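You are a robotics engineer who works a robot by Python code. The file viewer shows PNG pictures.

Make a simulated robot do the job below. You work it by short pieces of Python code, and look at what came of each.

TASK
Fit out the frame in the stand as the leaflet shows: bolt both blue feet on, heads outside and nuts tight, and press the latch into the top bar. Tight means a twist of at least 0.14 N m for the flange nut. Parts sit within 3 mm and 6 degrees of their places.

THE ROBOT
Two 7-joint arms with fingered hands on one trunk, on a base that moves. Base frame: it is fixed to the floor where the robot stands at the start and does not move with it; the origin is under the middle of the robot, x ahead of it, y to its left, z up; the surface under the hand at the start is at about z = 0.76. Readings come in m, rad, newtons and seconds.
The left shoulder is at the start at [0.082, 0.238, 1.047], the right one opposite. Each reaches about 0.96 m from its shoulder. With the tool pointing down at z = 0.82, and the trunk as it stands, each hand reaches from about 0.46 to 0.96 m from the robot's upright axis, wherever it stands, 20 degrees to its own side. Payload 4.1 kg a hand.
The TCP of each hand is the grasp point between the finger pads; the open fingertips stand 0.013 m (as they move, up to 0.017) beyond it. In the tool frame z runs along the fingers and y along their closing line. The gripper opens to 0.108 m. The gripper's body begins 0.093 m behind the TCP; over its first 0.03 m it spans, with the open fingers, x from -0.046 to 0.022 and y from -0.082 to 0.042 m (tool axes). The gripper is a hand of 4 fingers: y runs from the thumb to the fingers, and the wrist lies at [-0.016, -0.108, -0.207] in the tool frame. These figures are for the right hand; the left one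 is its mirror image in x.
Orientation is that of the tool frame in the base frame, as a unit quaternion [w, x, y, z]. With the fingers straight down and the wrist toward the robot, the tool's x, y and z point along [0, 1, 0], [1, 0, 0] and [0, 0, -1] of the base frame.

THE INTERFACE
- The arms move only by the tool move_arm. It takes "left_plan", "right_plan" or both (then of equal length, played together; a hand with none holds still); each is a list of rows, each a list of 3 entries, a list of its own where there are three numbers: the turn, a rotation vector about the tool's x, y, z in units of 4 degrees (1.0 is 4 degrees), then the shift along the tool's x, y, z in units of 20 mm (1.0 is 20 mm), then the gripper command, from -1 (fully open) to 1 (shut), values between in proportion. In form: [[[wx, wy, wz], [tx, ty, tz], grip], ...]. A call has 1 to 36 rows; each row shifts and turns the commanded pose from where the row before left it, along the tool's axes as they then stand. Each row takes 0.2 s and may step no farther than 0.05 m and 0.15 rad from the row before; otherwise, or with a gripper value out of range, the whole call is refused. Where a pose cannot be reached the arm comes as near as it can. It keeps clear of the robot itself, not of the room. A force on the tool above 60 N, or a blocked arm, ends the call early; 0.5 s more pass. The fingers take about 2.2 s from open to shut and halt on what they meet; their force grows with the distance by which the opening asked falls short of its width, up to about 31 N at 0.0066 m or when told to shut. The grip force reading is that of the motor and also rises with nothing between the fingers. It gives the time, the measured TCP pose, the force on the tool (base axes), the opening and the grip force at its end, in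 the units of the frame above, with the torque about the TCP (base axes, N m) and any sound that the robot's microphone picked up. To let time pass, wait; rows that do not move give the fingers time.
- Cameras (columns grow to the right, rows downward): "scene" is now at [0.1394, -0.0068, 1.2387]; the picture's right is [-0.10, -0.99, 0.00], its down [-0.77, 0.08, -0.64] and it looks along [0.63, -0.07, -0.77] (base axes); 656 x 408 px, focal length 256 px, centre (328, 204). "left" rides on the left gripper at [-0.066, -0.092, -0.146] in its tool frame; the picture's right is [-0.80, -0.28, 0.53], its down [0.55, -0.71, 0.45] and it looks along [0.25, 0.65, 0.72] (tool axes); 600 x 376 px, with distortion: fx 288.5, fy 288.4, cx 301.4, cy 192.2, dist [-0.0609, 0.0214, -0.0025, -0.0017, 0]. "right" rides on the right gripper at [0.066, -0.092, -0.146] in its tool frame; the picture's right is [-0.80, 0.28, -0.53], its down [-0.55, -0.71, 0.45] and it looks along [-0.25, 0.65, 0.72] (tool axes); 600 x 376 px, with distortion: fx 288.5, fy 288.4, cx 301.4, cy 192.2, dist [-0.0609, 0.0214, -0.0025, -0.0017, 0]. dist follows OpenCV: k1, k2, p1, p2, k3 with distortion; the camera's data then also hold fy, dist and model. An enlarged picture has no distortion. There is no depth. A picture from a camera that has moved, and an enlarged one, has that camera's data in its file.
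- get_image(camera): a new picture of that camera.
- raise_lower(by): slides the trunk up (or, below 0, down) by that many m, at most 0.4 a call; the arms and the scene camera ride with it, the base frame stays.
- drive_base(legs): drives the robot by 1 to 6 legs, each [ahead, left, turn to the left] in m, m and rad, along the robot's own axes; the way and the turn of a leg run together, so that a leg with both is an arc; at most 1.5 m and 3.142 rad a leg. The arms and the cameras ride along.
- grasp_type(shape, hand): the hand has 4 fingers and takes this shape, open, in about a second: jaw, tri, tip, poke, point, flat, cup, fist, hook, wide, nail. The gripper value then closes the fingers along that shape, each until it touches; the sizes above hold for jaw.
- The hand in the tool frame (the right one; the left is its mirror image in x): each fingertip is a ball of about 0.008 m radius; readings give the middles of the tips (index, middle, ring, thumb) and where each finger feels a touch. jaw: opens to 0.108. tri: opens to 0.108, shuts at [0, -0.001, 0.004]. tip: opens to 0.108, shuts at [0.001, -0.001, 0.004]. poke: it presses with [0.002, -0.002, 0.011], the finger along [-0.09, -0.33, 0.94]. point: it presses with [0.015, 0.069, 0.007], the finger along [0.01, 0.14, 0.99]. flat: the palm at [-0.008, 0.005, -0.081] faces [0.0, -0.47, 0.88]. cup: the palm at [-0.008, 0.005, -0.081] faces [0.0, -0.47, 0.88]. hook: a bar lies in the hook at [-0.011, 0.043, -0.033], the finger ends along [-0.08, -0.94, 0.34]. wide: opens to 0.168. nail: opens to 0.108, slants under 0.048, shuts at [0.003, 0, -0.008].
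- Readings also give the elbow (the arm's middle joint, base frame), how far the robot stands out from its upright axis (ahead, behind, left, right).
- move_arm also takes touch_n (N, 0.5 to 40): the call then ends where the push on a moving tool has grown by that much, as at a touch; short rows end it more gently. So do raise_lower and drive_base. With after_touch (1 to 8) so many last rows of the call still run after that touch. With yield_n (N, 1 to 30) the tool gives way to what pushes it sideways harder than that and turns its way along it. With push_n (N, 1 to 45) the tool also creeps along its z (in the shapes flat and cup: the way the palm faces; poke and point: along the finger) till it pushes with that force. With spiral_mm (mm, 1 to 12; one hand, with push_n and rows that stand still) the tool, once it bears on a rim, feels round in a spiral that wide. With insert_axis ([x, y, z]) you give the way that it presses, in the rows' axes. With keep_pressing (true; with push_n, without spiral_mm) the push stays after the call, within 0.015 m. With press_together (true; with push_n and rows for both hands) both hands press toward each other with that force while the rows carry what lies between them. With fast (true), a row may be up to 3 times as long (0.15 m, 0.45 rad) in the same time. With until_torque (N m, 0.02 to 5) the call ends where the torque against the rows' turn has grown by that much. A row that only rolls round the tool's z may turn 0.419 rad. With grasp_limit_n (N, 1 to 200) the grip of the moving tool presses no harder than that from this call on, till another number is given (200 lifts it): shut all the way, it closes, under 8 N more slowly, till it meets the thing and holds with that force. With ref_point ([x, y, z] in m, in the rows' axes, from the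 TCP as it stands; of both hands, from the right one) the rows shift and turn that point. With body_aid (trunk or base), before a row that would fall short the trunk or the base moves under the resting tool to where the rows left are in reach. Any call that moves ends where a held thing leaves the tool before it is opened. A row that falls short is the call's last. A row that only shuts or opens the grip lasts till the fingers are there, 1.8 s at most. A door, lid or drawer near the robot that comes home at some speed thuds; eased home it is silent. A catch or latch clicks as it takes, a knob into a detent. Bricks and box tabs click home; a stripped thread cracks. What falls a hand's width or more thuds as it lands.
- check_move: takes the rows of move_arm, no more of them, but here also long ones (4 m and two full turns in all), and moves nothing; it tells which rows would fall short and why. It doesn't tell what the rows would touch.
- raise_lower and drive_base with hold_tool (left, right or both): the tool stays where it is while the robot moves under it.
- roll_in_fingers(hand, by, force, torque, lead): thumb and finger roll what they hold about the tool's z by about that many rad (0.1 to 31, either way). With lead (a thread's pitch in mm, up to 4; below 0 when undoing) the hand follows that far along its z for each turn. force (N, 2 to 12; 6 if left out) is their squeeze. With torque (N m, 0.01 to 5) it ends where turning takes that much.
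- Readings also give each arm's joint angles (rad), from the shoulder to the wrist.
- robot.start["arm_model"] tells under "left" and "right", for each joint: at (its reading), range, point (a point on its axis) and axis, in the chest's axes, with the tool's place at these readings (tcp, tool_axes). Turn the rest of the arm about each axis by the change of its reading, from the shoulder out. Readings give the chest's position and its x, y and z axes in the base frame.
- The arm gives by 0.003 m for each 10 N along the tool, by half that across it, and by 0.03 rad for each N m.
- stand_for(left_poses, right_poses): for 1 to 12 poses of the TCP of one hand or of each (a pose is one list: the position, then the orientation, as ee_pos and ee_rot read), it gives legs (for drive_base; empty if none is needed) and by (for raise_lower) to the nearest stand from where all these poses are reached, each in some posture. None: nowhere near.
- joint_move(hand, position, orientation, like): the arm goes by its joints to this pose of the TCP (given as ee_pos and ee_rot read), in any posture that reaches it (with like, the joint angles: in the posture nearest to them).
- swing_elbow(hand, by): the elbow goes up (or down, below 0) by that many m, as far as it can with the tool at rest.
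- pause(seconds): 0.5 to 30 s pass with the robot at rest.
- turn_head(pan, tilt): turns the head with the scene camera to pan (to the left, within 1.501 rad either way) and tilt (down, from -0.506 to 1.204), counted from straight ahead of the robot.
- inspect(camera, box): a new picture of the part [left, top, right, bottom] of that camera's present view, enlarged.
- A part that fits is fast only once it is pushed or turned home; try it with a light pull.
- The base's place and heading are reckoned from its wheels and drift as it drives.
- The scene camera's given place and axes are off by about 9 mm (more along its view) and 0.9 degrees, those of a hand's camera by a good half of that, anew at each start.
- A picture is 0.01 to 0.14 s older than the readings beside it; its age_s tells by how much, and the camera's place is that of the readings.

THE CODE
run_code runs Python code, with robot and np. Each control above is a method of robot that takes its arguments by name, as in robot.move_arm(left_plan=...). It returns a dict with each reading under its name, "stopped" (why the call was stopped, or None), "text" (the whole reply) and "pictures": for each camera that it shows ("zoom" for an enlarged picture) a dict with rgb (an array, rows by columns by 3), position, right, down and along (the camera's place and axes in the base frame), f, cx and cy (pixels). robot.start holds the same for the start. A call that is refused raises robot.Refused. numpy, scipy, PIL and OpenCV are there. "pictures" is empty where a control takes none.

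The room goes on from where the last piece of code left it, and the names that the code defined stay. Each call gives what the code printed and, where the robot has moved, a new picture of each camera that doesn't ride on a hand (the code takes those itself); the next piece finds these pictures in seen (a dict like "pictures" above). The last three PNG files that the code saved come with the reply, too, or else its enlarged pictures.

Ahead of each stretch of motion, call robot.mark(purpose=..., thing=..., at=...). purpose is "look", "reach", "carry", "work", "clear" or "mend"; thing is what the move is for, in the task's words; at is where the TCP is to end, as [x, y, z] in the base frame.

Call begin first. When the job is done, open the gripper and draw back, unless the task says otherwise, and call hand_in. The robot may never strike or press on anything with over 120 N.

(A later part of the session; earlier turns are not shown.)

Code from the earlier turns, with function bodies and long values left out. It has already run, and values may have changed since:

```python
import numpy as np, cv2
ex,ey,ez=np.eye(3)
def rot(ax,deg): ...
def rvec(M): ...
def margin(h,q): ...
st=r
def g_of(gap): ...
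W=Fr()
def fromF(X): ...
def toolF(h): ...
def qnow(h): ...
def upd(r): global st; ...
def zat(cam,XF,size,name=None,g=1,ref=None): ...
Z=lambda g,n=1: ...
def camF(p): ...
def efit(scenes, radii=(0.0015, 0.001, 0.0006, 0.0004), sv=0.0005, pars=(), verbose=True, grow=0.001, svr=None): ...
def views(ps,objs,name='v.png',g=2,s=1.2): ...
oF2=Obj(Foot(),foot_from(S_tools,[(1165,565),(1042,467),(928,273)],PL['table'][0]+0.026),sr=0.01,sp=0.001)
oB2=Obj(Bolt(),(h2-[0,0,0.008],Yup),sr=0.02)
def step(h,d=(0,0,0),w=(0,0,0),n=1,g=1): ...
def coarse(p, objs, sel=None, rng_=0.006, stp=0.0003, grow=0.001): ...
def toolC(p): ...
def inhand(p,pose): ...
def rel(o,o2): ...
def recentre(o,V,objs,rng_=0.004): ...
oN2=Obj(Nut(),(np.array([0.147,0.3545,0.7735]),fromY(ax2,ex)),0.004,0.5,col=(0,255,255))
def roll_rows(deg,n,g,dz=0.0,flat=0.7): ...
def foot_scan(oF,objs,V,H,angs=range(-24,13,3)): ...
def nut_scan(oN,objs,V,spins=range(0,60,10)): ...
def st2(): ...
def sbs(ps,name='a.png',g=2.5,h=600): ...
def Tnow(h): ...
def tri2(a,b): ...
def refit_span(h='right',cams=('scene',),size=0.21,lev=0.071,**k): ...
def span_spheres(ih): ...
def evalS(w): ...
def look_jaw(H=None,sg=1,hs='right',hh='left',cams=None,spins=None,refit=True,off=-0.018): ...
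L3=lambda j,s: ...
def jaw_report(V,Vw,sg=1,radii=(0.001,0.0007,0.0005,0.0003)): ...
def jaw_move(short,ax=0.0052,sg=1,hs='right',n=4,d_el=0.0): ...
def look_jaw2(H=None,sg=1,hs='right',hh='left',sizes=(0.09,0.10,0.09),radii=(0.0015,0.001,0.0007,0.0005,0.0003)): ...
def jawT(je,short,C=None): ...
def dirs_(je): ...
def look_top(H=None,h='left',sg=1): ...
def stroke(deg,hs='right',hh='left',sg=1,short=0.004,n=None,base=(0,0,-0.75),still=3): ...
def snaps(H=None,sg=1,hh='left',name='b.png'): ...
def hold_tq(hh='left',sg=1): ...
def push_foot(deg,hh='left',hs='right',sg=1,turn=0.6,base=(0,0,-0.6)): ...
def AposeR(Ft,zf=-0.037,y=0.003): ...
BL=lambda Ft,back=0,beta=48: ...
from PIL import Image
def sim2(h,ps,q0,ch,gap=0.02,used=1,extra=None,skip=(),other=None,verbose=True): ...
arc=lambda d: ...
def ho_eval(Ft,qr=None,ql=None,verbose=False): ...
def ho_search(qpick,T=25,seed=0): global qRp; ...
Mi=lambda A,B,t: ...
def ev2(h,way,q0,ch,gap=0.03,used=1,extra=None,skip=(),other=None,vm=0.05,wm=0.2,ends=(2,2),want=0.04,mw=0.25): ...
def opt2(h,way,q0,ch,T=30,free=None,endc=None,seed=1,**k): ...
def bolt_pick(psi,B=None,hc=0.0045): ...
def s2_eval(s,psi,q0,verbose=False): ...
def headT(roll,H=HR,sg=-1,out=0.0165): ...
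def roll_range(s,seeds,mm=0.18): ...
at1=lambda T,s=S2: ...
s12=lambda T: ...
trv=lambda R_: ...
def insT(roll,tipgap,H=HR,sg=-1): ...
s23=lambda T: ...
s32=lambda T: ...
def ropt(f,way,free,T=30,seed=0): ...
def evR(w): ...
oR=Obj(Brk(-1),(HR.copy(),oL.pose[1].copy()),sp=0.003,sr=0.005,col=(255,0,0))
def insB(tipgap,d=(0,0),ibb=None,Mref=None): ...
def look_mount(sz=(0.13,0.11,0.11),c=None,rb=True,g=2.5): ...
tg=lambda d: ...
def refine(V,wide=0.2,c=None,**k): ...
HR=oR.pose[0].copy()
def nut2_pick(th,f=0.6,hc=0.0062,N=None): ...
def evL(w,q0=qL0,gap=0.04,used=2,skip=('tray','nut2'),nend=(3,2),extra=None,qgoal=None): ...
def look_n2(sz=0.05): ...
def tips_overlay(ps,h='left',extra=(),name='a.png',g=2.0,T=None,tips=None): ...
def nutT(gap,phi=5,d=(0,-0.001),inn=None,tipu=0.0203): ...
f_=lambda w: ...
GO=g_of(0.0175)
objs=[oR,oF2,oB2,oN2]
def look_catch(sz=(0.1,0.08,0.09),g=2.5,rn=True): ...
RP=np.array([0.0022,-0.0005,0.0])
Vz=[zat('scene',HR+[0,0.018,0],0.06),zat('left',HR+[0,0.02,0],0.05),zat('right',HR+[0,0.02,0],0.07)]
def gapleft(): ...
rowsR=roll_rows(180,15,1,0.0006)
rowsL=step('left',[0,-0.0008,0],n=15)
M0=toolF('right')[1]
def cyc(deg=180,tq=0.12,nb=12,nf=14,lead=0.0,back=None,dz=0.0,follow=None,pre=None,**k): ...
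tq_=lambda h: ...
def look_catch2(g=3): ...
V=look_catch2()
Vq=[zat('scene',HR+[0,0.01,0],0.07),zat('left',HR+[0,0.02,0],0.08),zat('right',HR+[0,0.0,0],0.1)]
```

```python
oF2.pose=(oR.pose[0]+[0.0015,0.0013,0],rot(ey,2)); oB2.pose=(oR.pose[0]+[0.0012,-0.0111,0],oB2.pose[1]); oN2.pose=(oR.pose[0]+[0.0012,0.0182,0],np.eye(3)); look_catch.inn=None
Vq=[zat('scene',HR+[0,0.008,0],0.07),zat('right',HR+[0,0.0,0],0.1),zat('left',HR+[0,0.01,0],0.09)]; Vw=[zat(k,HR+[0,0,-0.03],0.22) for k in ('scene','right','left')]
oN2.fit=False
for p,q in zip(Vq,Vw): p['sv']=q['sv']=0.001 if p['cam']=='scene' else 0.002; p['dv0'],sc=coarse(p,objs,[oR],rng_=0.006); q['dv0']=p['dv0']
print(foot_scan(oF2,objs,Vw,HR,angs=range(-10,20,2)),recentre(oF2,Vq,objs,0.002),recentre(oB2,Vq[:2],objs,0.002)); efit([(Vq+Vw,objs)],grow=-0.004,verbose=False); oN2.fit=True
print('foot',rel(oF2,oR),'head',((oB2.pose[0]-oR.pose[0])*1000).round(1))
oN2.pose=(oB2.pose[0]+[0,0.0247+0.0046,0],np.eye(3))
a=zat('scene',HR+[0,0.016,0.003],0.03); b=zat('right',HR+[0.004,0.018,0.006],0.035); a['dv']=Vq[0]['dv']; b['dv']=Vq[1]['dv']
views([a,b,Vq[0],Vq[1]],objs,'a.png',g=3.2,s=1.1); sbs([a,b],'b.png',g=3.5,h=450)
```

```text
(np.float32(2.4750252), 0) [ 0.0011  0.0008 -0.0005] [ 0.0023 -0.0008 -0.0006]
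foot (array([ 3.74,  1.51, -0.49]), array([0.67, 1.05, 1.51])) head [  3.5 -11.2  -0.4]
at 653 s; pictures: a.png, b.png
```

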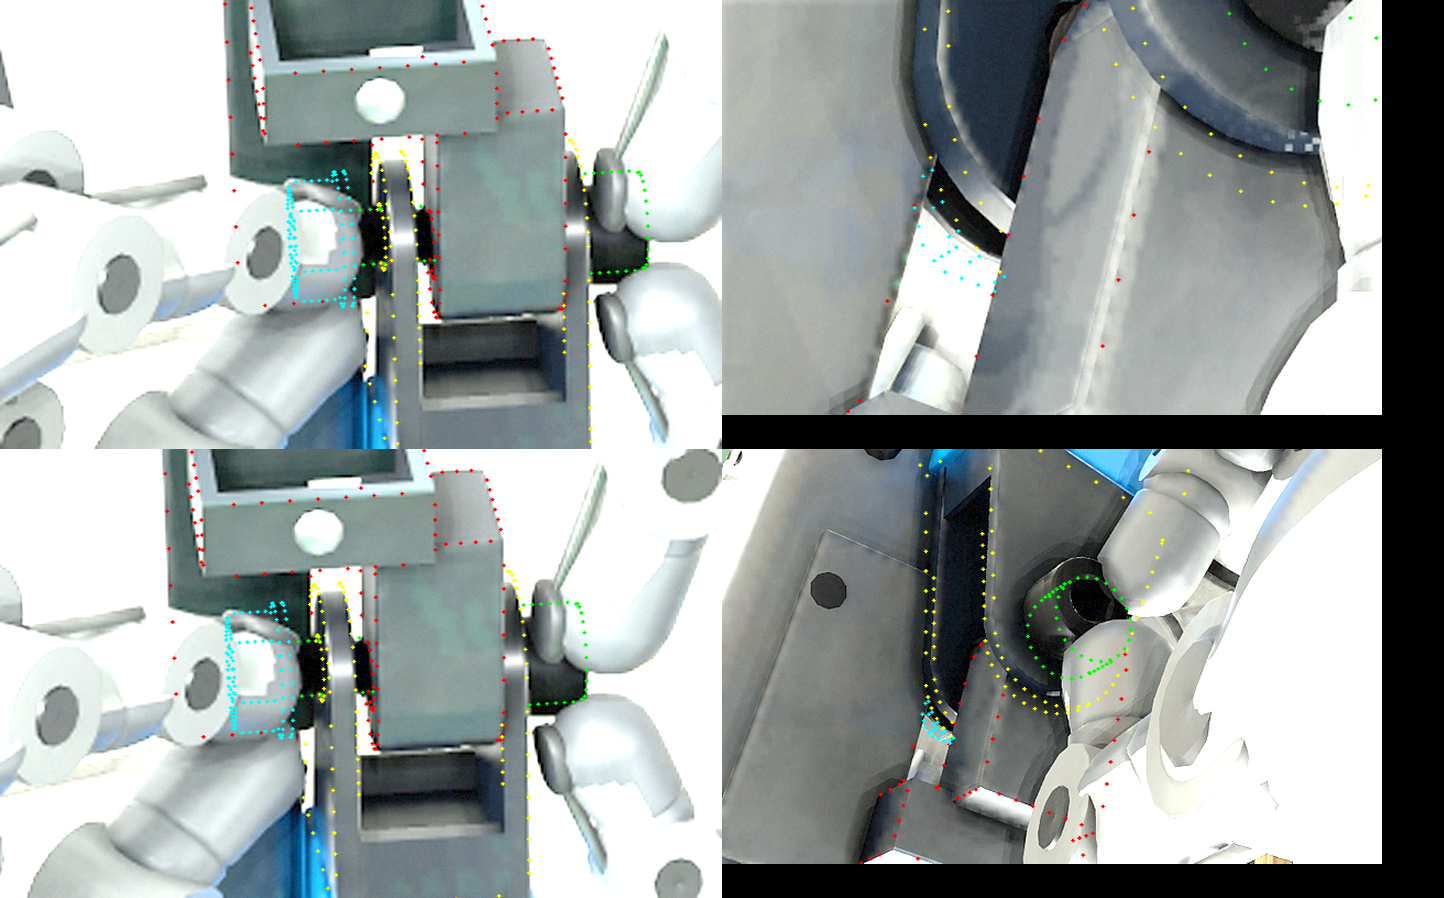

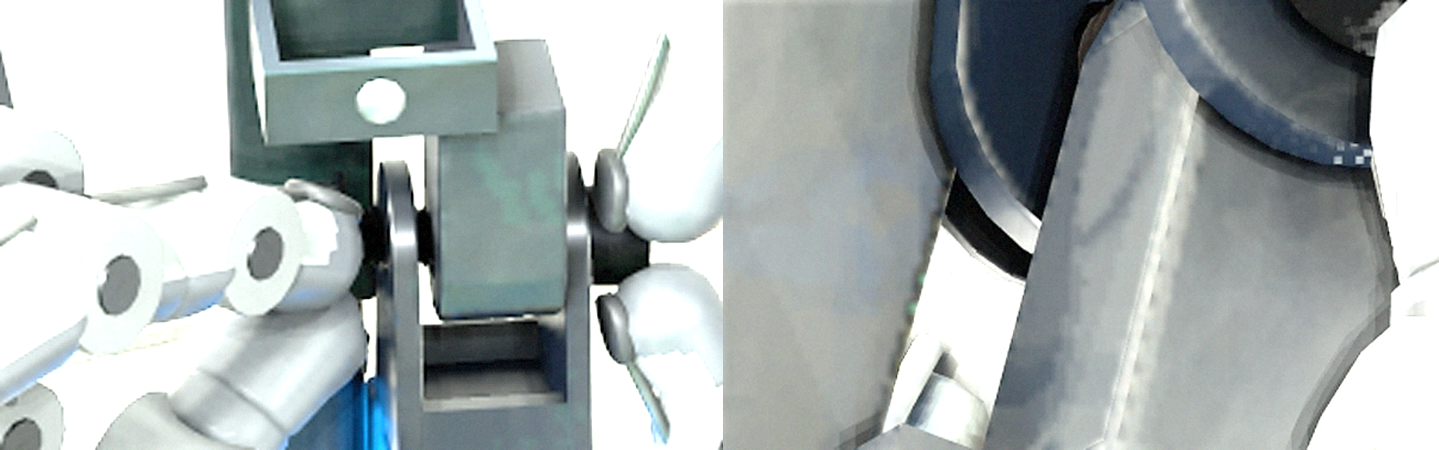

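```python
g=g_of(0.0145)
upd(robot.move_arm(right_plan=Z(GO,1)+step('right',[0,-0.002,0],n=2,g=GO)+Z(GO,1),left_plan=Z(1,1)+Z(g,1)+step('left',[0.0004,0.0075,-0.0003],n=2,g=g))); st2()
oF2.pose=(oR.pose[0]+[0.0,0.001,-0.002],rot(ey,2)); oB2.pose=(oR.pose[0]+[0.0,-0.0115,-0.001],oB2.pose[1]); oN2.pose=(oR.pose[0]+[0.0,0.0178,-0.001],np.eye(3)); oN2.sr=0.05
def look_run(sz=(0.085,0.08,0.09),nut=True,an=2,g=2.8,scan=False):
    V=[zat(k,HR+[0,du,0],s_) for k,s_,du in zip(('scene','left','right'),sz,(0.004,0.018,-0.014))]; Vw=[zat(k,HR+[0,0,-0.02],0.2) for k in ('scene','left','right')]
    for p,q in zip(V,Vw): p['sv']=q['sv']=0.001 if p['cam']=='scene' else 0.002; q['dv0'],sc=coarse(q,objs,[oR,oF2],rng_=0.006); p['dv0']=q['dv0']
    if scan: foot_scan(oF2,objs,Vw[:2],HR,angs=range(-20,70,3))
    recentre(oB2,[V[0],V[2]],objs,0.002); oN2.fit=nut
    if nut: nut_scan(oN2,objs,V[:2])
    efit([(V+Vw,objs)],grow=-0.004,radii=(0.0012,0.0008,0.0005,0.0003),verbose=False); views(V+Vw[:1],objs,'a.png',g=g,s=1.1); oN2.fit=True
    top=(oB2.pose[0]+oB2.pose[1][:,1]*0.008,np.eye(3))
    print('foot',rel(oF2,oR),'head',((oB2.pose[0]-oR.pose[0])*1000).round(1),'nut',((oN2.pose[0]-oR.pose[0])*1000).round(1),'axis',np.degrees(oN2.pose[1][[0,2],1]).round(1),'gap %.2f'%gapleft())
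    print('head top in right',(inhand(V[2],top)[0]*1000).round(1),'nut top in left',(inhand(V[1],(oN2.pose[0]+[0,0.007,0],np.eye(3)))[0]*1000).round(1),'dv',[(p['dv']*1000).round(1).tolist() for p in V]); return V
V=look_run()
```

```text
left gap 0.0153 grip 0.2 F [ 0.2 -0.1 -0.7] T [ 0.032 -0.001  0.03 ] touch [[-0.0037, 0.0232, 0.0087], None, None, None]
right gap 0.0201 grip 0.1 F [-0.  -0.2  0.2] T [ 0.012 -0.038 -0.04 ] touch None
655.4 None []
foot (array([-0.15,  0.08, -2.49]), array([0.23, 0.97, 0.02])) head [  0.2 -12.8  -1.5] nut [-0.2 17.5 -1.5] axis [ 0.3 -0.6] gap 5.60
head top in right [-0.5 -2.2 -5.1] nut top in left [-6.2 -0.9 12.5] dv [[-0.1, -0.4, -0.7], [-0.4, -1.8, 0.4], [0.7, 3.0, 0.7]]
at 656 s; pictures: scene, a.png
```

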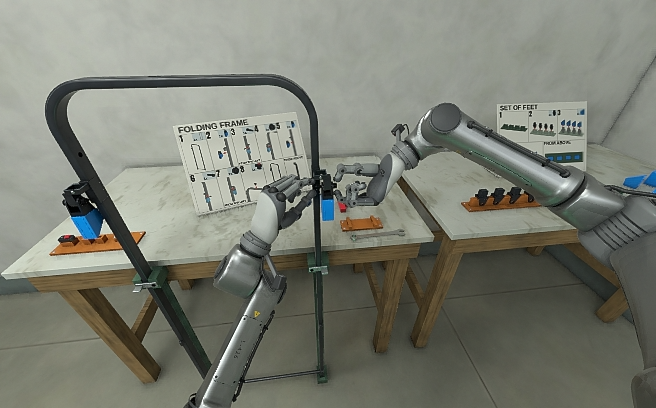

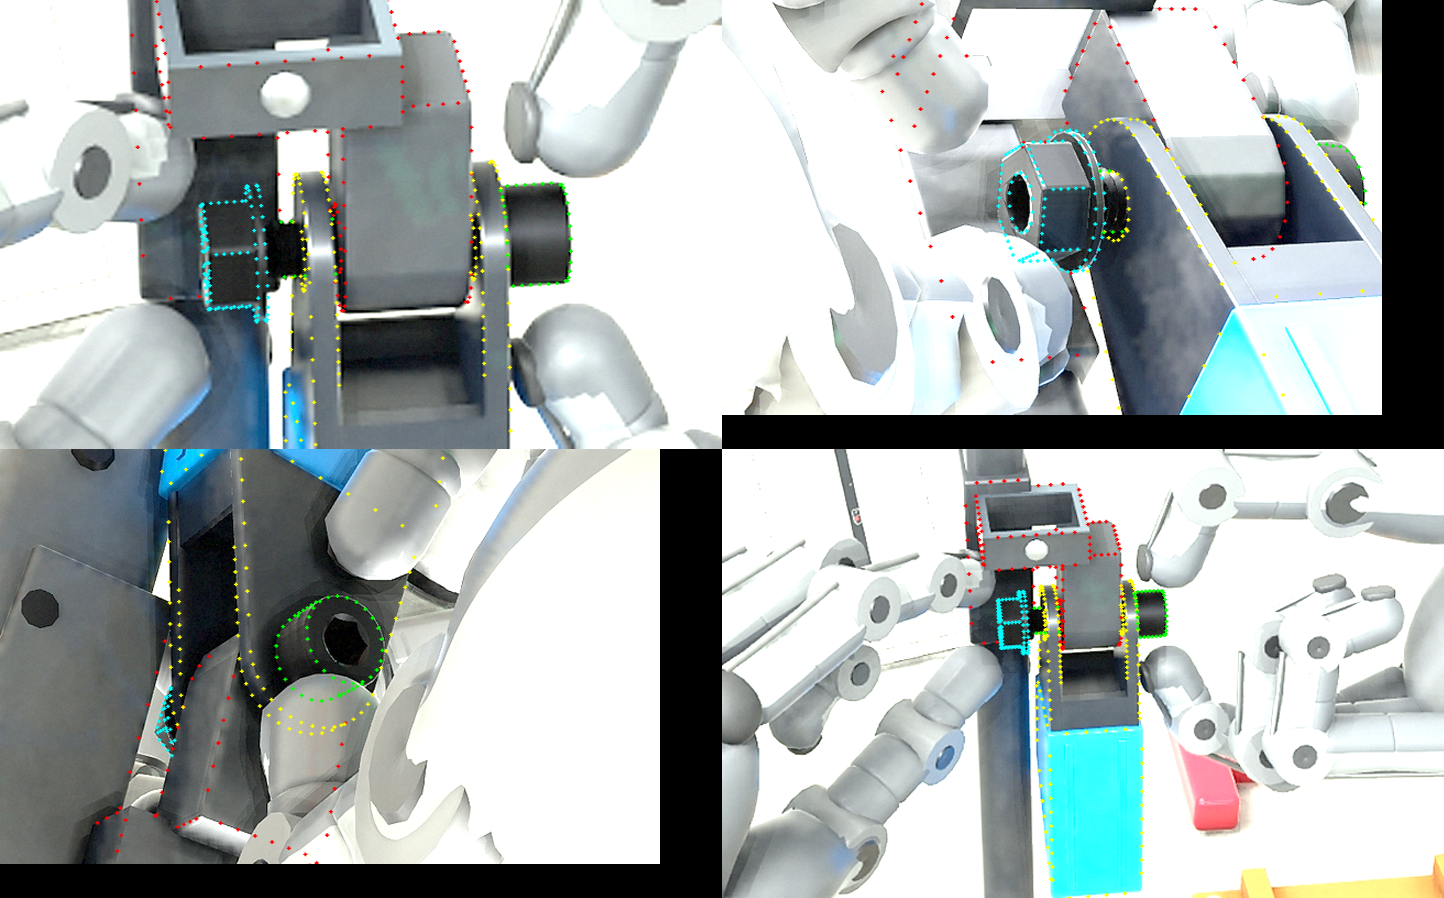

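```python
rowsR=step('right',[0,-0.0025,0.0005],n=2,g=GO)+roll_rows(-180,12,GO)
rowsL=Z(1,4)+step('left',[0.001,-0.002,-0.0003],n=2)+step('left',[0,-0.0075,0],n=8)
upd(robot.move_arm(right_plan=rowsR,left_plan=rowsL,ref_point=RP.tolist(),grasp_limit_n=8)); st2()
oF2.pose=(oR.pose[0]+[0.0,-0.0012,-0.002],rot(ey,1)); oB2.pose=(oR.pose[0]+[0.0,-0.0185,-0.001],oB2.pose[1]); oN2.pose=(oR.pose[0]+[0.0,0.0112,-0.001],oN2.pose[1])
V=look_run(nut=False)
```

```text
left gap 0.0001 grip 7.7 F [-0.9  6.  -1. ] T [0.029 0.009 0.03 ] touch [[-0.0041, -0.0001, 0.0059], None, None, [-0.0028, -0.0051, 0.0058]]
right gap 0.02 grip 0.0 F [ 0.6 -0.5 -0.1] T [-0.054  0.005 -0.03 ] touch None
659.7 None []
foot (array([-0.01, -0.95, -2.35]), array([0.19, 1.81, 0.01])) head [ -0.3 -18.8  -1.1] nut [-0.6 11.3 -0.2] axis [ 0.3 -0.6] gap 5.40
head top in right [  1.9  -2.2 -10. ] nut top in left [-6.1  1.4 12.3] dv [[-0.2, -0.3, -0.1], [0.8, -0.5, -0.3], [1.6, 1.1, -1.5]]
at 660 s; pictures: scene, a.png
```

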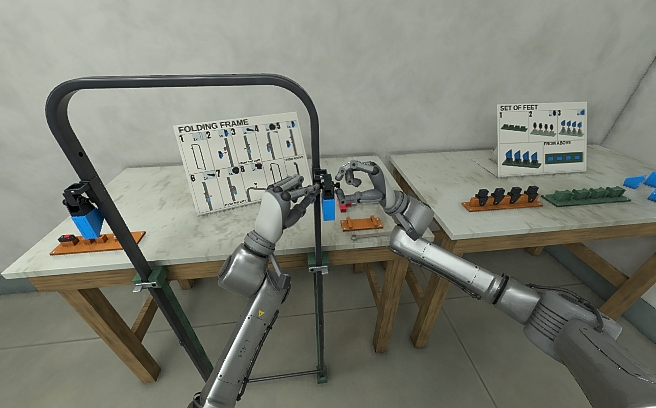

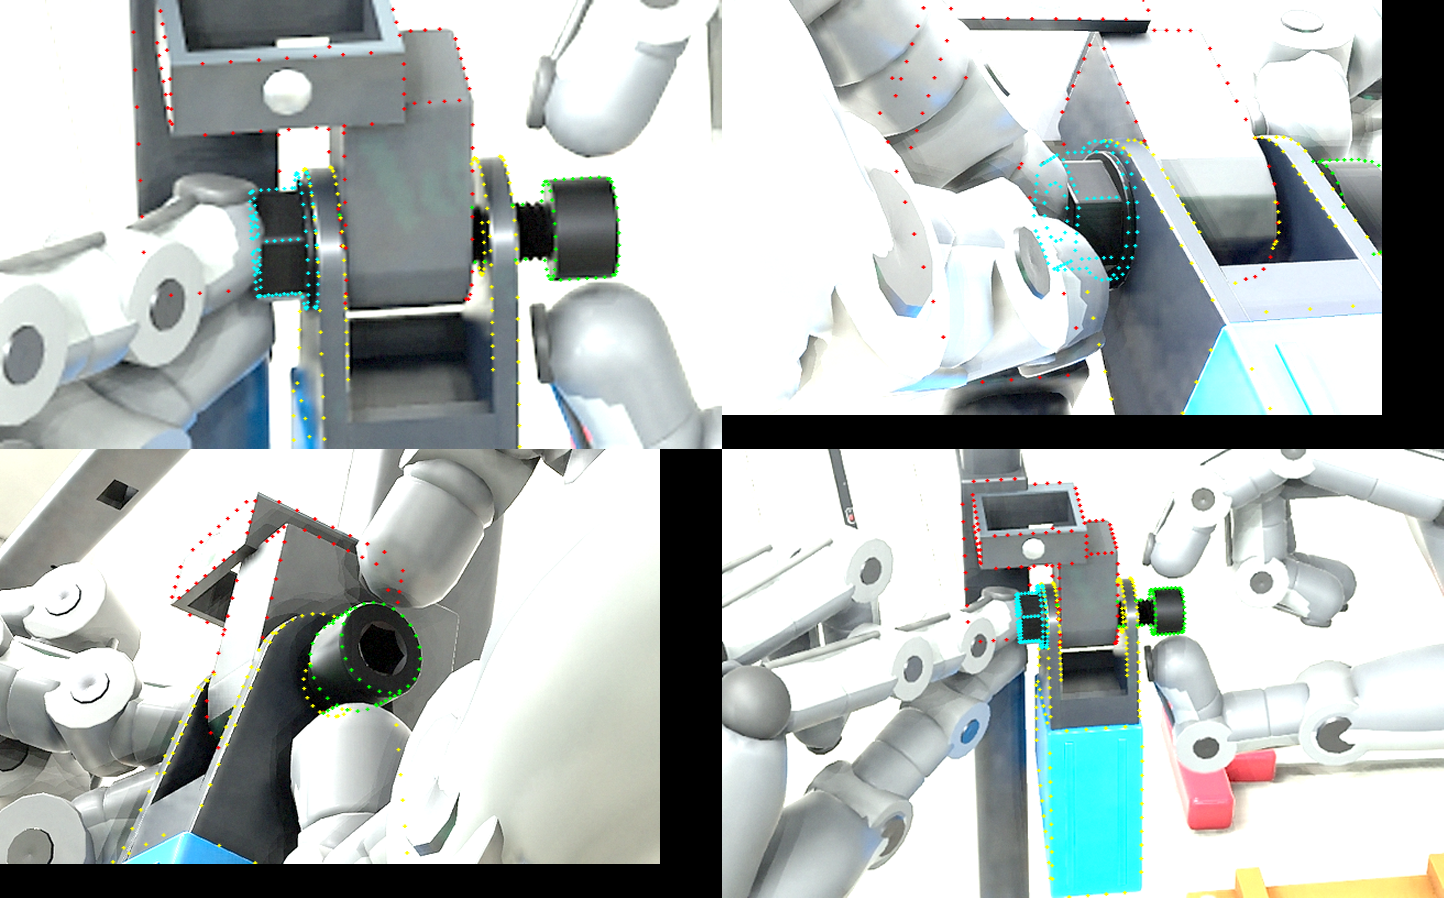

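```python
robot.mark(purpose='work',thing='second bolt and flange nut',at=fromF(toolF('right')[0]+[0,0.001,0]).tolist())
ok=cyc(back=0,nb=1,lead=0.0005,pre=step('right',[0,0,-0.0005],g=GO),grasp_limit_n=7)
a=zat('scene',HR+[0,-0.004,0],0.085)
ok=ok and cyc(lead=0.0005,dz=-0.0004)
b=zat('scene',HR+[0,-0.004,0],0.085); c=zat('right',HR+[0,-0.018,0],0.08); sbs([a,b,c],'a.png',g=2.5,h=380)
```

```text
t 664.7 turned 180 None R gap 0.0083 0.0041 4.8 [ 0.8  0.2 -0.4] [-10.7  -2.9   4.9] touch [ 2.2 -0.2 -6.6] [ 6.1 -2.4 -4.4] | L 0.0001 [ 0.6  7.  -2. ] [ 0.9 12.1  2.4] tq -0.09 -0.0
t 675.1 turned 180 None R gap 0.0077 0.0076 7.3 [0.4 0.5 0.4] [-4.4 -1.3  3.7] touch [ 2.9  0.4 -7.7] [ 3.4 -2.5 -5.6] | L 0.0001 [ 1.9 10.4  2.5] [-1.7  8.1  1.1] tq -0.03 -0.0
at 675 s; pictures: scene, a.png
```

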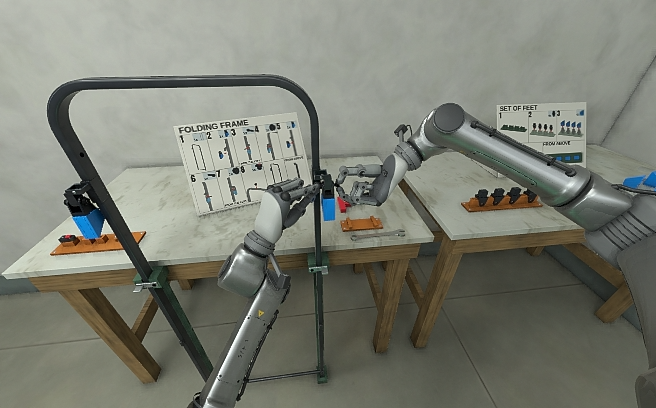

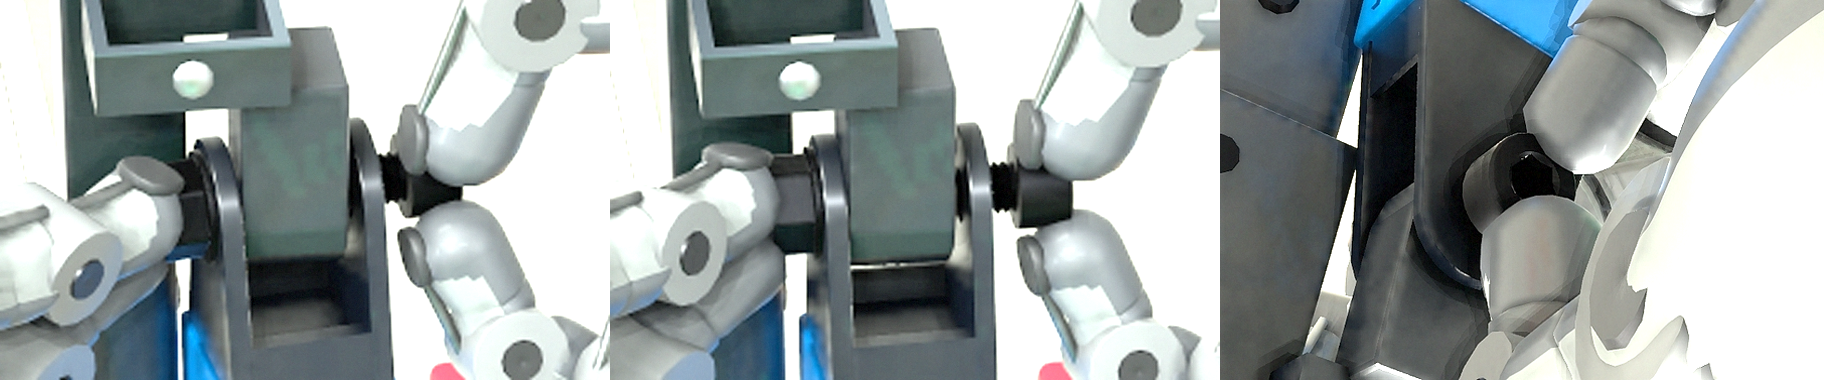

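```python
upd(robot.move_arm(right_plan=Z(GO,1)+step('right',[-0.0006,0,0.001],g=GO)+Z(GO,1))); st2()
oB2.pose=(oR.pose[0]+[0.0,-0.018,-0.001],oB2.pose[1]); V=look_run(nut=False); Vend=V
def headxy(V,h='right'):
    p=V[2]; pc=camF(p); T=toolC(p); top=oB2.pose[0]+oB2.pose[1][:,1]*0.008+p['dv']; c=(pc['position']-T[0])@T[1]; t=(top-T[0])@T[1]; return c,t
print(headxy(V))
p1=zat('right',HR+[0,-0.024,0],0.06); p2=zat('scene',HR+[0,-0.01,0],0.06); sbs([p1,p2],'b.png',g=2.5,h=450)
```

```text
left gap 0.0001 grip 8.0 F [-0.8  6.3 -0.8] T [0.033 0.062 0.01 ] touch [None, None, None, [-0.0023, -0.0054, 0.0087]]
right gap 0.0186 grip 0.0 F [-0.   0.5  0. ] T [-0.019 -0.006  0.02 ] touch None
678.8 None []
foot (array([ 0.27, -0.9 , -1.18]), array([ 0.22,  4.81, -0.02])) head [  0.7 -18.2  -0.6] nut [-0.7 11.3 -0.4] axis [ 0.3 -0.6] gap 4.86
head top in right [ 1.5 -1.4 -8.3] nut top in left [-5.6  0.7 13.2] dv [[0.0, -0.3, -0.2], [1.3, -0.5, -0.5], [-0.5, 1.9, 1.8]]
(array([ 0.061 , -0.0887, -0.1407]), array([ 0.0015, -0.0014, -0.0083]))
at 679 s; pictures: scene, a.png, b.png
```

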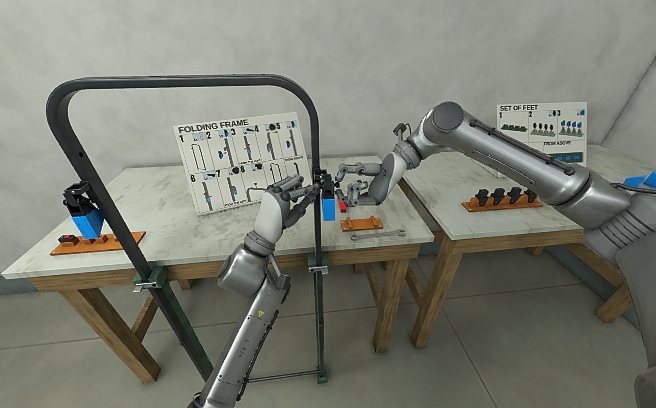

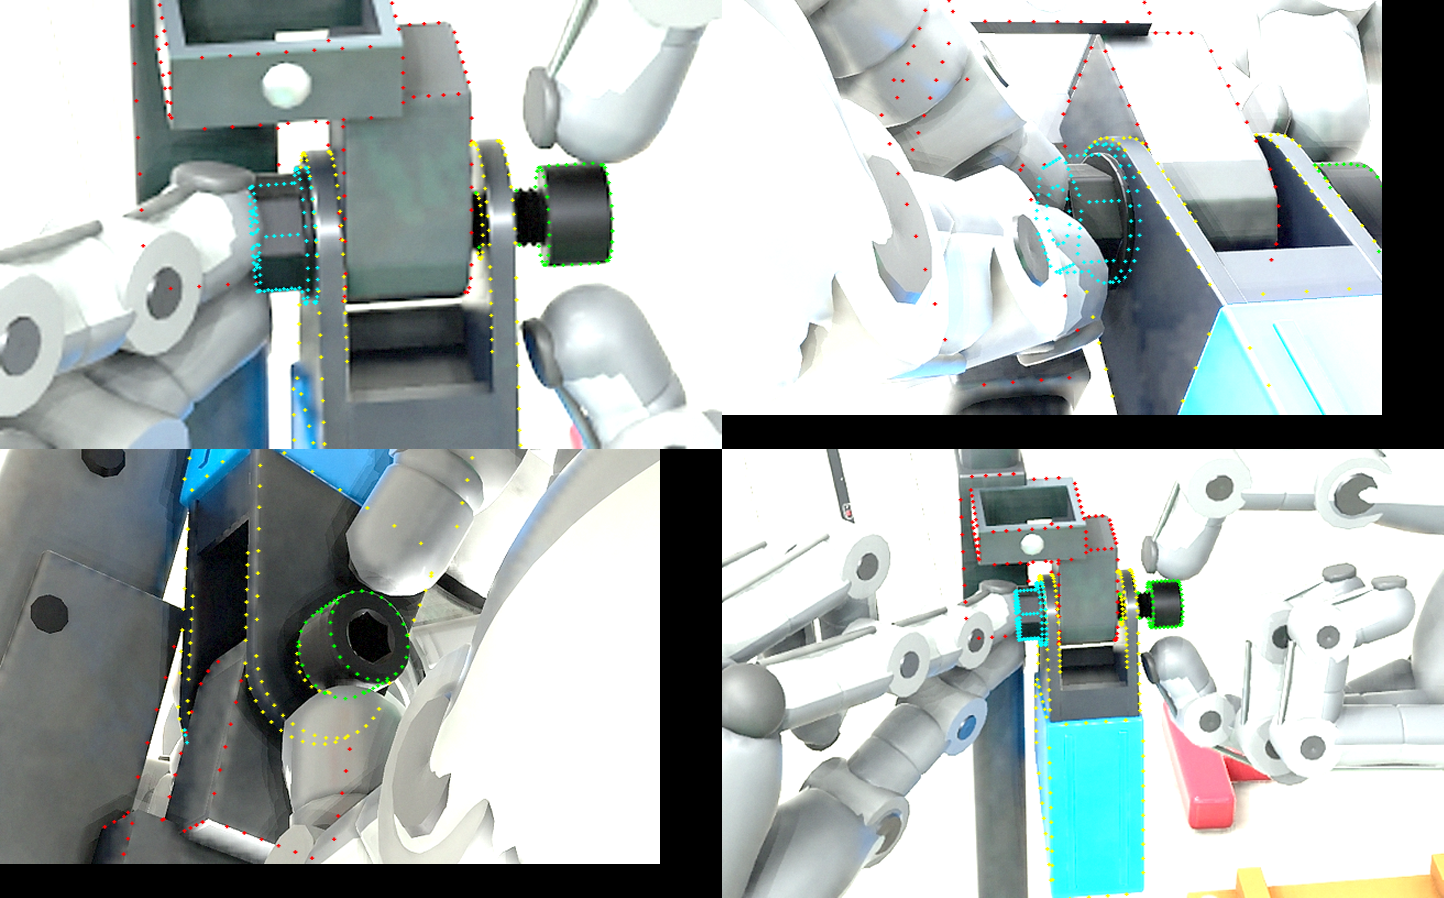

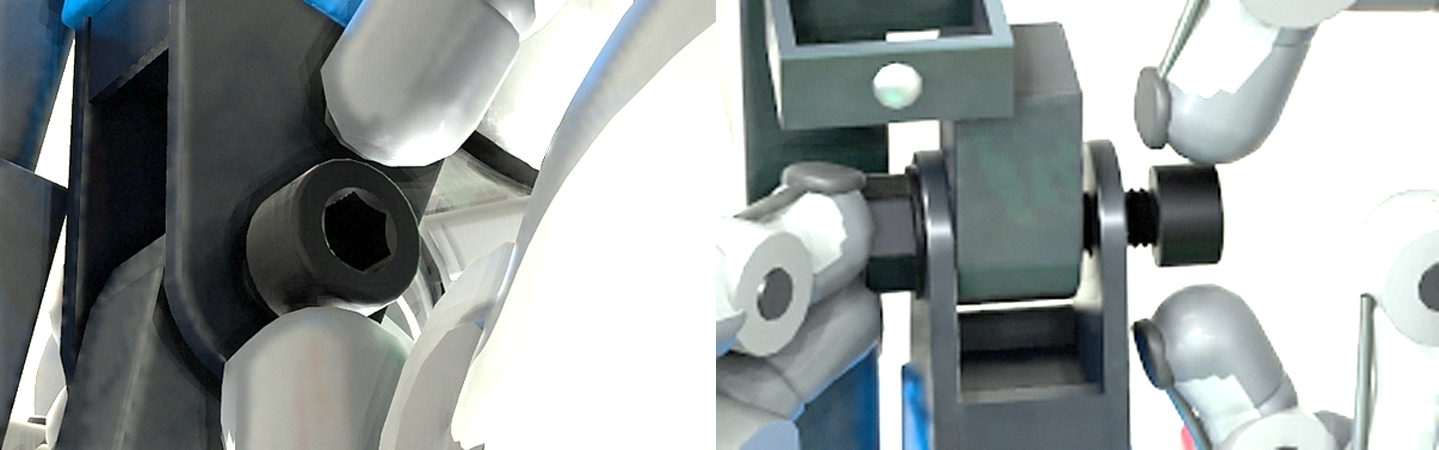

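```python
upd(robot.move_arm(left_plan=step('left',[0,-0.0012,0],n=2),grasp_limit_n=16)); st2()
ok=cyc(lead=0.001,dz=-0.0004,pre=step('right',[0.0004,0,0.0005],g=GO),grasp_limit_n=7)
def gap_now(name='b.png'):
    V=[zat('scene',HR+[0,-0.004,0],0.07)]; Vw=[zat('scene',HR+[0,0,-0.02],0.2)]
    for p in V+Vw: p['sv']=0.001; p['dv0'],sc=coarse(p,objs,[oR],rng_=0.003)
    oN2.fit=False; recentre(oB2,V,objs,0.002); efit([(V+Vw,objs)],grow=-0.004,radii=(0.001,0.0006,0.0003),verbose=False); oN2.fit=True
    print('stand-off %.2f'%((oF2.pose[0][1]-oB2.pose[0][1])*1000-12.35),'foot',rel(oF2,oR)); return V[0]
a=gap_now(); c=zat('right',HR+[0,-0.018,0],0.08); b=zat('left',HR+[0,0.015,0],0.06); sbs([a,b,c],'a.png',g=2.5,h=380)
```

```text
left gap 0.0001 grip 9.1 F [-2.1  7.8  2.4] T [-0.07  -0.011  0.   ] touch None
right gap 0.0186 grip 0.2 F [ 0.3 -0.  -0.7] T [0.019 0.006 0.   ] touch None
679.7 None []
t 687.2 turned 180 None R gap 0.0093 0.0082 6.9 [-0.1 -0.4 -0.1] [ 0.8 -3.7  0.3] touch [ 1.5 -0.7 -7.4] [ 1.6 -0.9 -5.4] | L 0.0001 [-0.6  8.4  1.4] [-0.1  8.9  0.6] tq 0.01 -0.02
stand-off 4.70 foot (array([ 0.27, -0.97, -2.15]), array([0.38, 7.9 , 0.1 ]))
at 687 s; pictures: scene, a.png
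```

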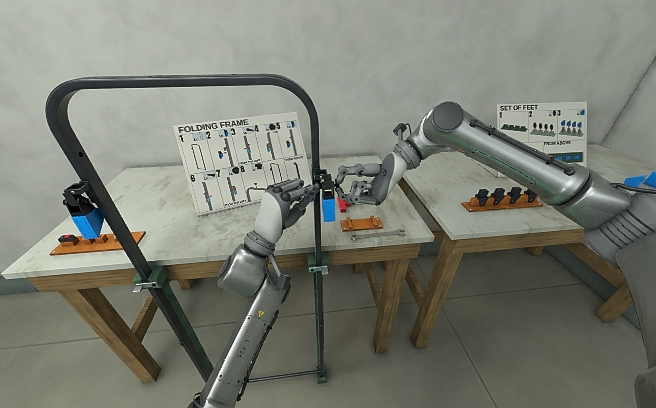

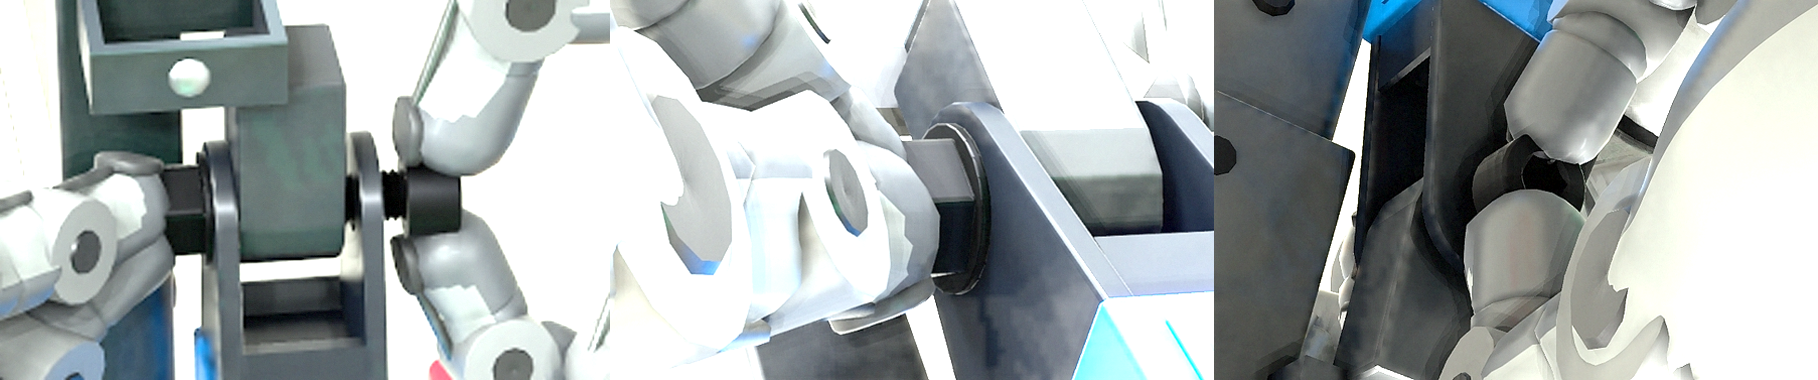

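```python
def head_out(p=None):
    p=zat('scene',HR+[0,-0.004,0],0.07) if p is None else p
    return p
def runs(k,**kw):
    pics=[]
    for i in range(k):
        ok=cyc(**kw); pics.append(zat('scene',HR+[0,-0.004,0],0.07)); F_=np.array(st['right_force'])@W.R
        if not ok or np.hypot(F_[0],F_[2])>5.5: break
    return pics
pics=runs(4,lead=0.0009,dz=-0.0009,nb=11,nf=13); a=gap_now(); sbs(pics[-3:],'a.png',g=2.5,h=380)
```

```text
t 695.3 turned 180 None R gap 0.0099 0.0069 7.2 [ 0.   0.3 -0.2] [-2.3 -0.9  0.7] touch [ 2.8 -1.  -8.3] [ 4.4 -0.5 -8.4] | L 0.0001 [-0.1  8.4  0.9] [0.8 7.9 1.1] tq 0.0 -0.01
t 703.4 turned 180 None R gap 0.008 0.0049 3.2 [ 0.5 -0.   0. ] [-0.9 -0.4 -0.6] touch [ 2.2  0.  -8. ] [ 2.  -0.3 -3. ] | L 0.0001 [-0.3  8.9  1.8] [-0.   9.7  0.9] tq -0.01 -0.03
t 711.4 turned 180 None R gap 0.0082 0.0047 4.6 [-0.4 -1.3 -0.7] [-2.9 -1.6  0.6] touch [ 2.3 -0.4 -5.1] [ 2.1 -0.2 -4.6] | L 0.0001 [1.  9.2 0.5] [-0.   8.3  0.8] tq -0.02 0.01
t 719.7 turned 180 None R gap 0.0094 0.0074 7.2 [ 0.4  0.1 -0.6] [-0.9 -3.6 -0.6] touch [ 2.6 -1.2 -9. ] [ 2.4 -0.5 -4.9] | L 0.0001 [ 0.1  7.9 -0.2] [-0.4  9.9  0.6] tq -0.04 0.0
stand-off 3.07 foot (array([ 0.27, -0.97, -2.15]), array([0.38, 7.9 , 0.1 ]))
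at 720 s; pictures: scene, a.png
```

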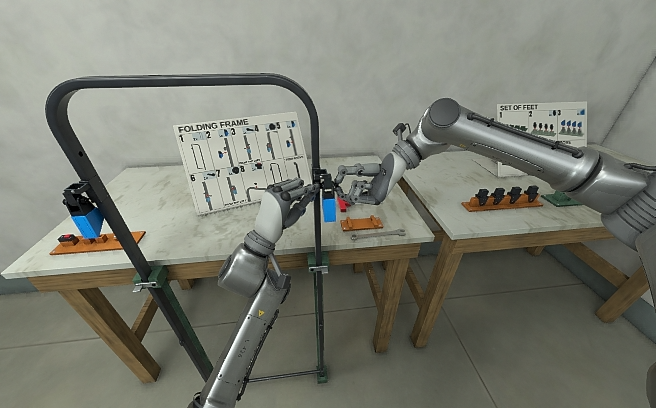

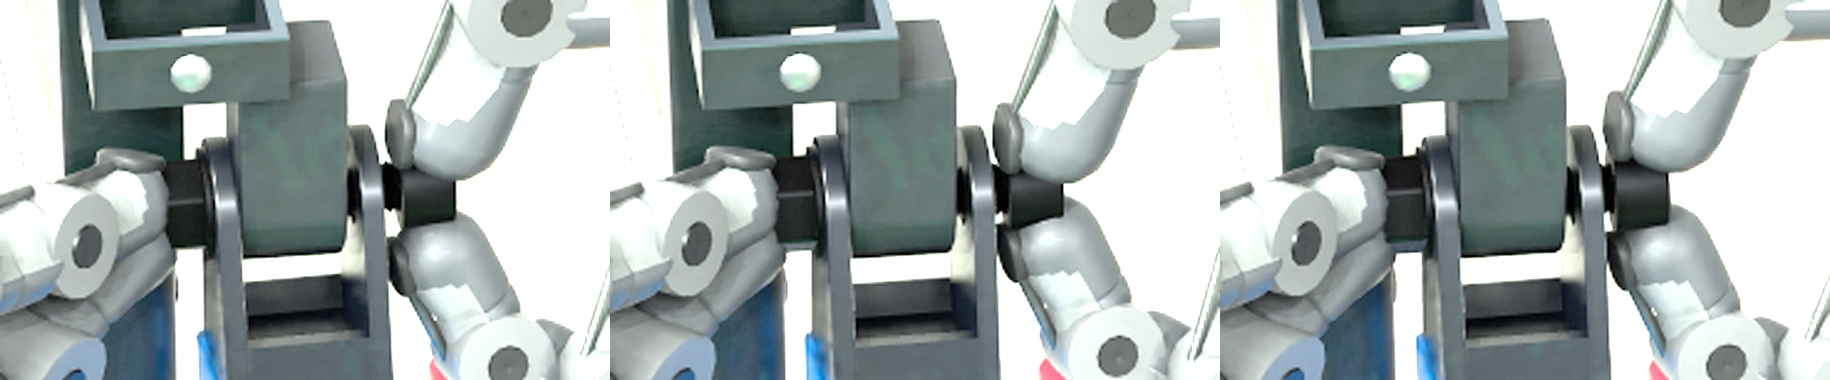

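```python
print(qnow('right'),margin('right',qnow('right')))
pics=runs(3,lead=0.0009,dz=-0.0009,nb=11,nf=13); print(qnow('right'))
Vw=[zat(k,HR+[0,0,-0.03],0.22) for k in ('scene','left')]
for p in Vw: p['dv0']=np.zeros(3)
print(foot_scan(oF2,objs,Vw,HR,angs=range(0,60,3))); a=gap_now(); sbs(pics[-2:]+[Vw[0]],'a.png',g=2.5,h=380)
```

```text
[ 1.244  1.124 -0.897  1.813  2.285 -1.105  2.489] 0.5129700000000001
t 728.0 turned 181 None R gap 0.0079 0.0065 7.3 [-0.1  0.8 -0.4] [-5.  -1.9  1.5] touch [ 2.5  0.2 -7.9] [ 5.9 -1.4 -5.3] | L 0.0001 [-0.4  8.5  0.6] [0.3 9.6 0.6] tq -0.01 -0.01
t 736.8 turned 180 None R gap 0.0091 0.0079 6.8 [1.8 0.7 0.5] [ 0.2 -2.7  1.5] touch [ 2.8 -0.3 -8.2] [ 2.3 -1.2 -6.2] | L 0.0001 [1.5 8.3 0.7] [1.6 8.8 0.3] tq -0.03 0.0
t 744.9 turned 180 None R gap 0.0092 0.0076 4.8 [-0.1  0.5  0.4] [-1.3 -5.9  2.6] touch [ 2.   0.2 -7.8] [ 2.1 -0.1 -4.8] | L 0.0001 [0.5 8.9 0.7] [ 1.1 11.7  0.7] tq 0.02 0.03
[ 1.34   1.166 -1.042  1.808  2.372 -1.04   2.426]
(np.float32(1.6868131), 9)
stand-off 1.95 foot (array([ 0.71, -0.83, -2.09]), array([ 0.67, 10.15,  1.02]))
at 745 s; pictures: scene, a.png
```

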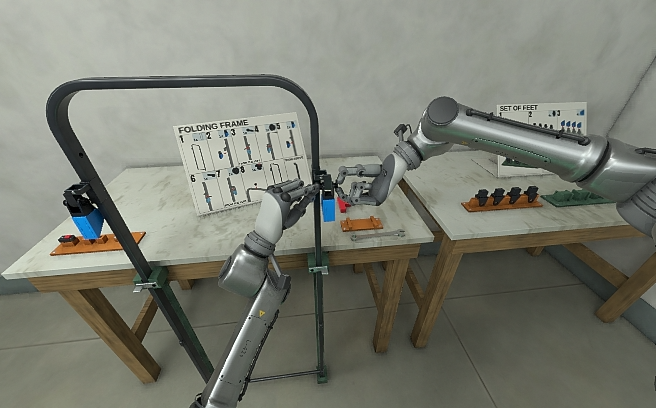

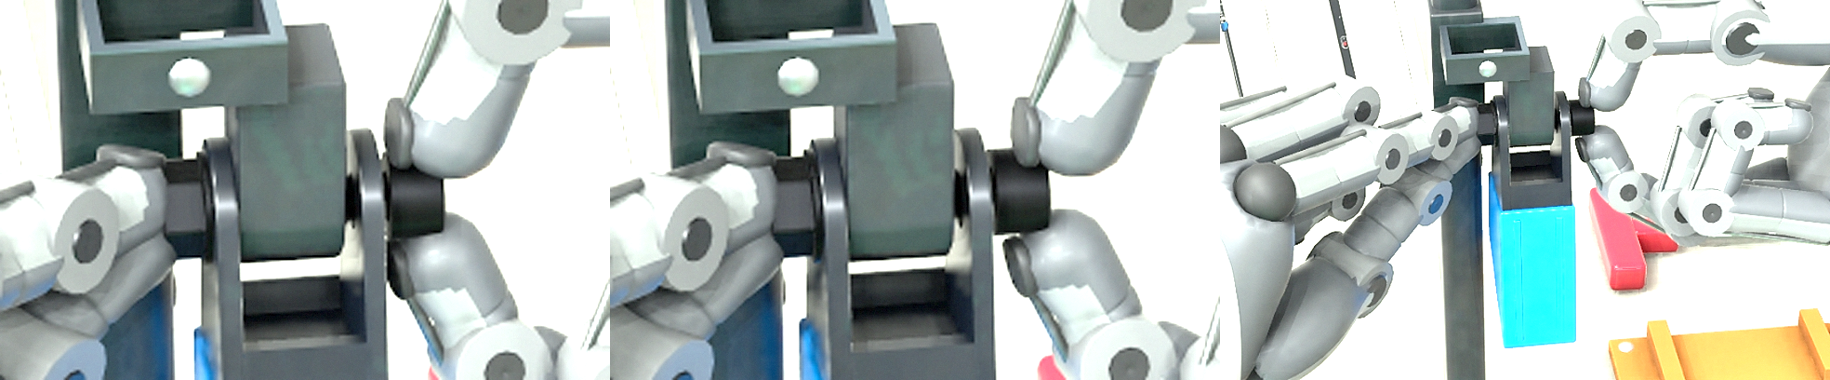

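```python
pics=runs(1,lead=0.0009,dz=-0.0007,nb=11,nf=13,tq=0.1)
if not st['stopped']: pics+=runs(1,lead=0.0009,dz=-0.0009,nb=11,nf=15,tq=0.1)
Vw=[zat(k,HR+[0,0,-0.03],0.22) for k in ('scene','left')]
for p in Vw: p['dv0']=np.zeros(3)
print(foot_scan(oF2,objs,Vw,HR,angs=range(0,90,3))); sbs(pics[-2:]+[Vw[0]],'a.png',g=2.5,h=380); st2()
```

```text
t 752.9 turned 180 None R gap 0.0078 0.0062 7.3 [0.3 0.1 1.8] [-1.1 -1.7  0.9] touch [ 2.4  1.8 -3.3] [ 2.   0.5 -5.5] | L 0.0001 [ 0.1  8.9 -0.1] [1.  9.6 0.4] tq -0.03 0.04
t 761.2 turned 180 None R gap 0.0104 0.0078 6.8 [0.1 0.4 0. ] [ 0.2 -3.4 -0.3] touch [ 3.   0.8 -4.6] [ 1.8  0.6 -5.9] | L 0.0001 [-0.   7.9  0. ] [ 0.6  9.5 -0.2] tq 0.01 0.02
(np.float32(1.8270879), 9)
left gap 0.0001 grip 15.6 F [ 0.6  9.5 -0.2] T [-0.028  0.023 -0.02 ] touch None
right gap 0.0078 grip 6.8 F [ 0.2 -3.4 -0.3] T [-0.044  0.007 -0.02 ] touch [[0.002, 0.0067, -0.0073], None, None, [0.0017, -0.0054, -0.0044]]
761.2 None []
at 761 s; pictures: scene, a.png
```

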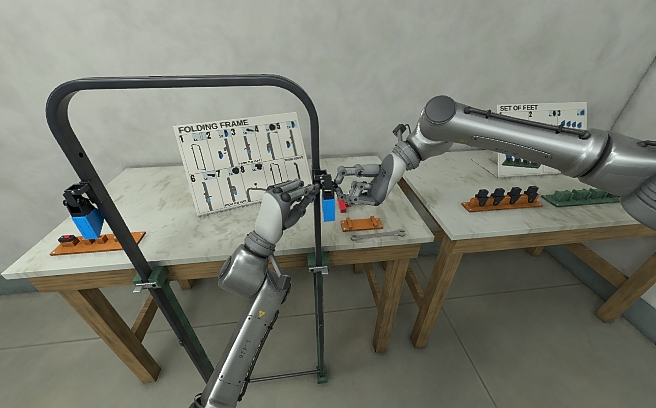

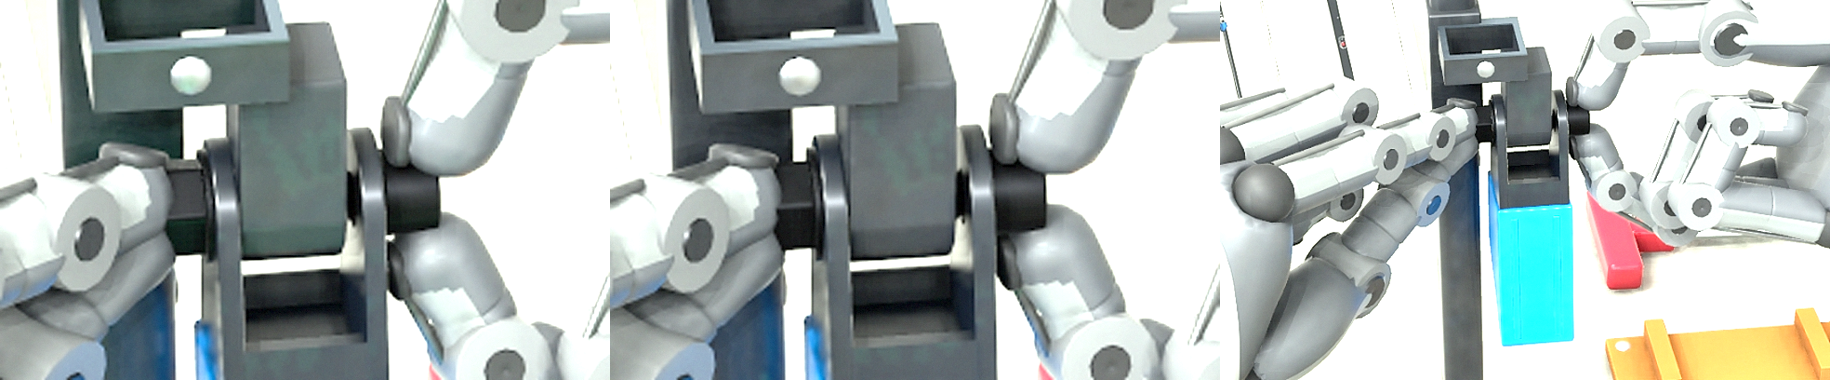

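```python
upd(robot.move_arm(left_plan=step('left',[0,-0.0008,0],n=1),grasp_limit_n=20))
pics=runs(1,lead=0.0009,dz=-0.0009,nb=11,nf=15,tq=0.1,grasp_limit_n=8)
Vw=[zat(k,HR+[0,0,-0.03],0.22) for k in ('scene','left')]
for p in Vw: p['dv0']=np.zeros(3)
print(foot_scan(oF2,objs,Vw,HR,angs=range(0,90,3))); sbs(pics[-1:]+Vw,'a.png',g=2.5,h=380); st2()
```

```text
t 770.9 turned 180 None R gap 0.0099 0.0098 7.9 [0.2 0.1 1.8] [-2.1 -6.3  4.5] touch [ 3.   1.8 -4.4] [ 4.4 -0.6 -4.2] | L 0.0001 [ 0.1 10.8 -0.5] [-0.6 13.2 -0.3] tq -0.02 0.0
(np.float32(1.6936679), 30)
left gap 0.0001 grip 20.3 F [-0.6 13.2 -0.3] T [-0.022  0.004  0.01 ] touch None
right gap 0.0098 grip 7.9 F [-2.1 -6.3  4.5] T [ 0.028 -0.023 -0.07 ] touch [[0.0046, 0.0055, -0.0054], None, None, [0.0043, -0.0066, -0.003]]
770.9 None []
at 771 s; pictures: scene, a.png
```

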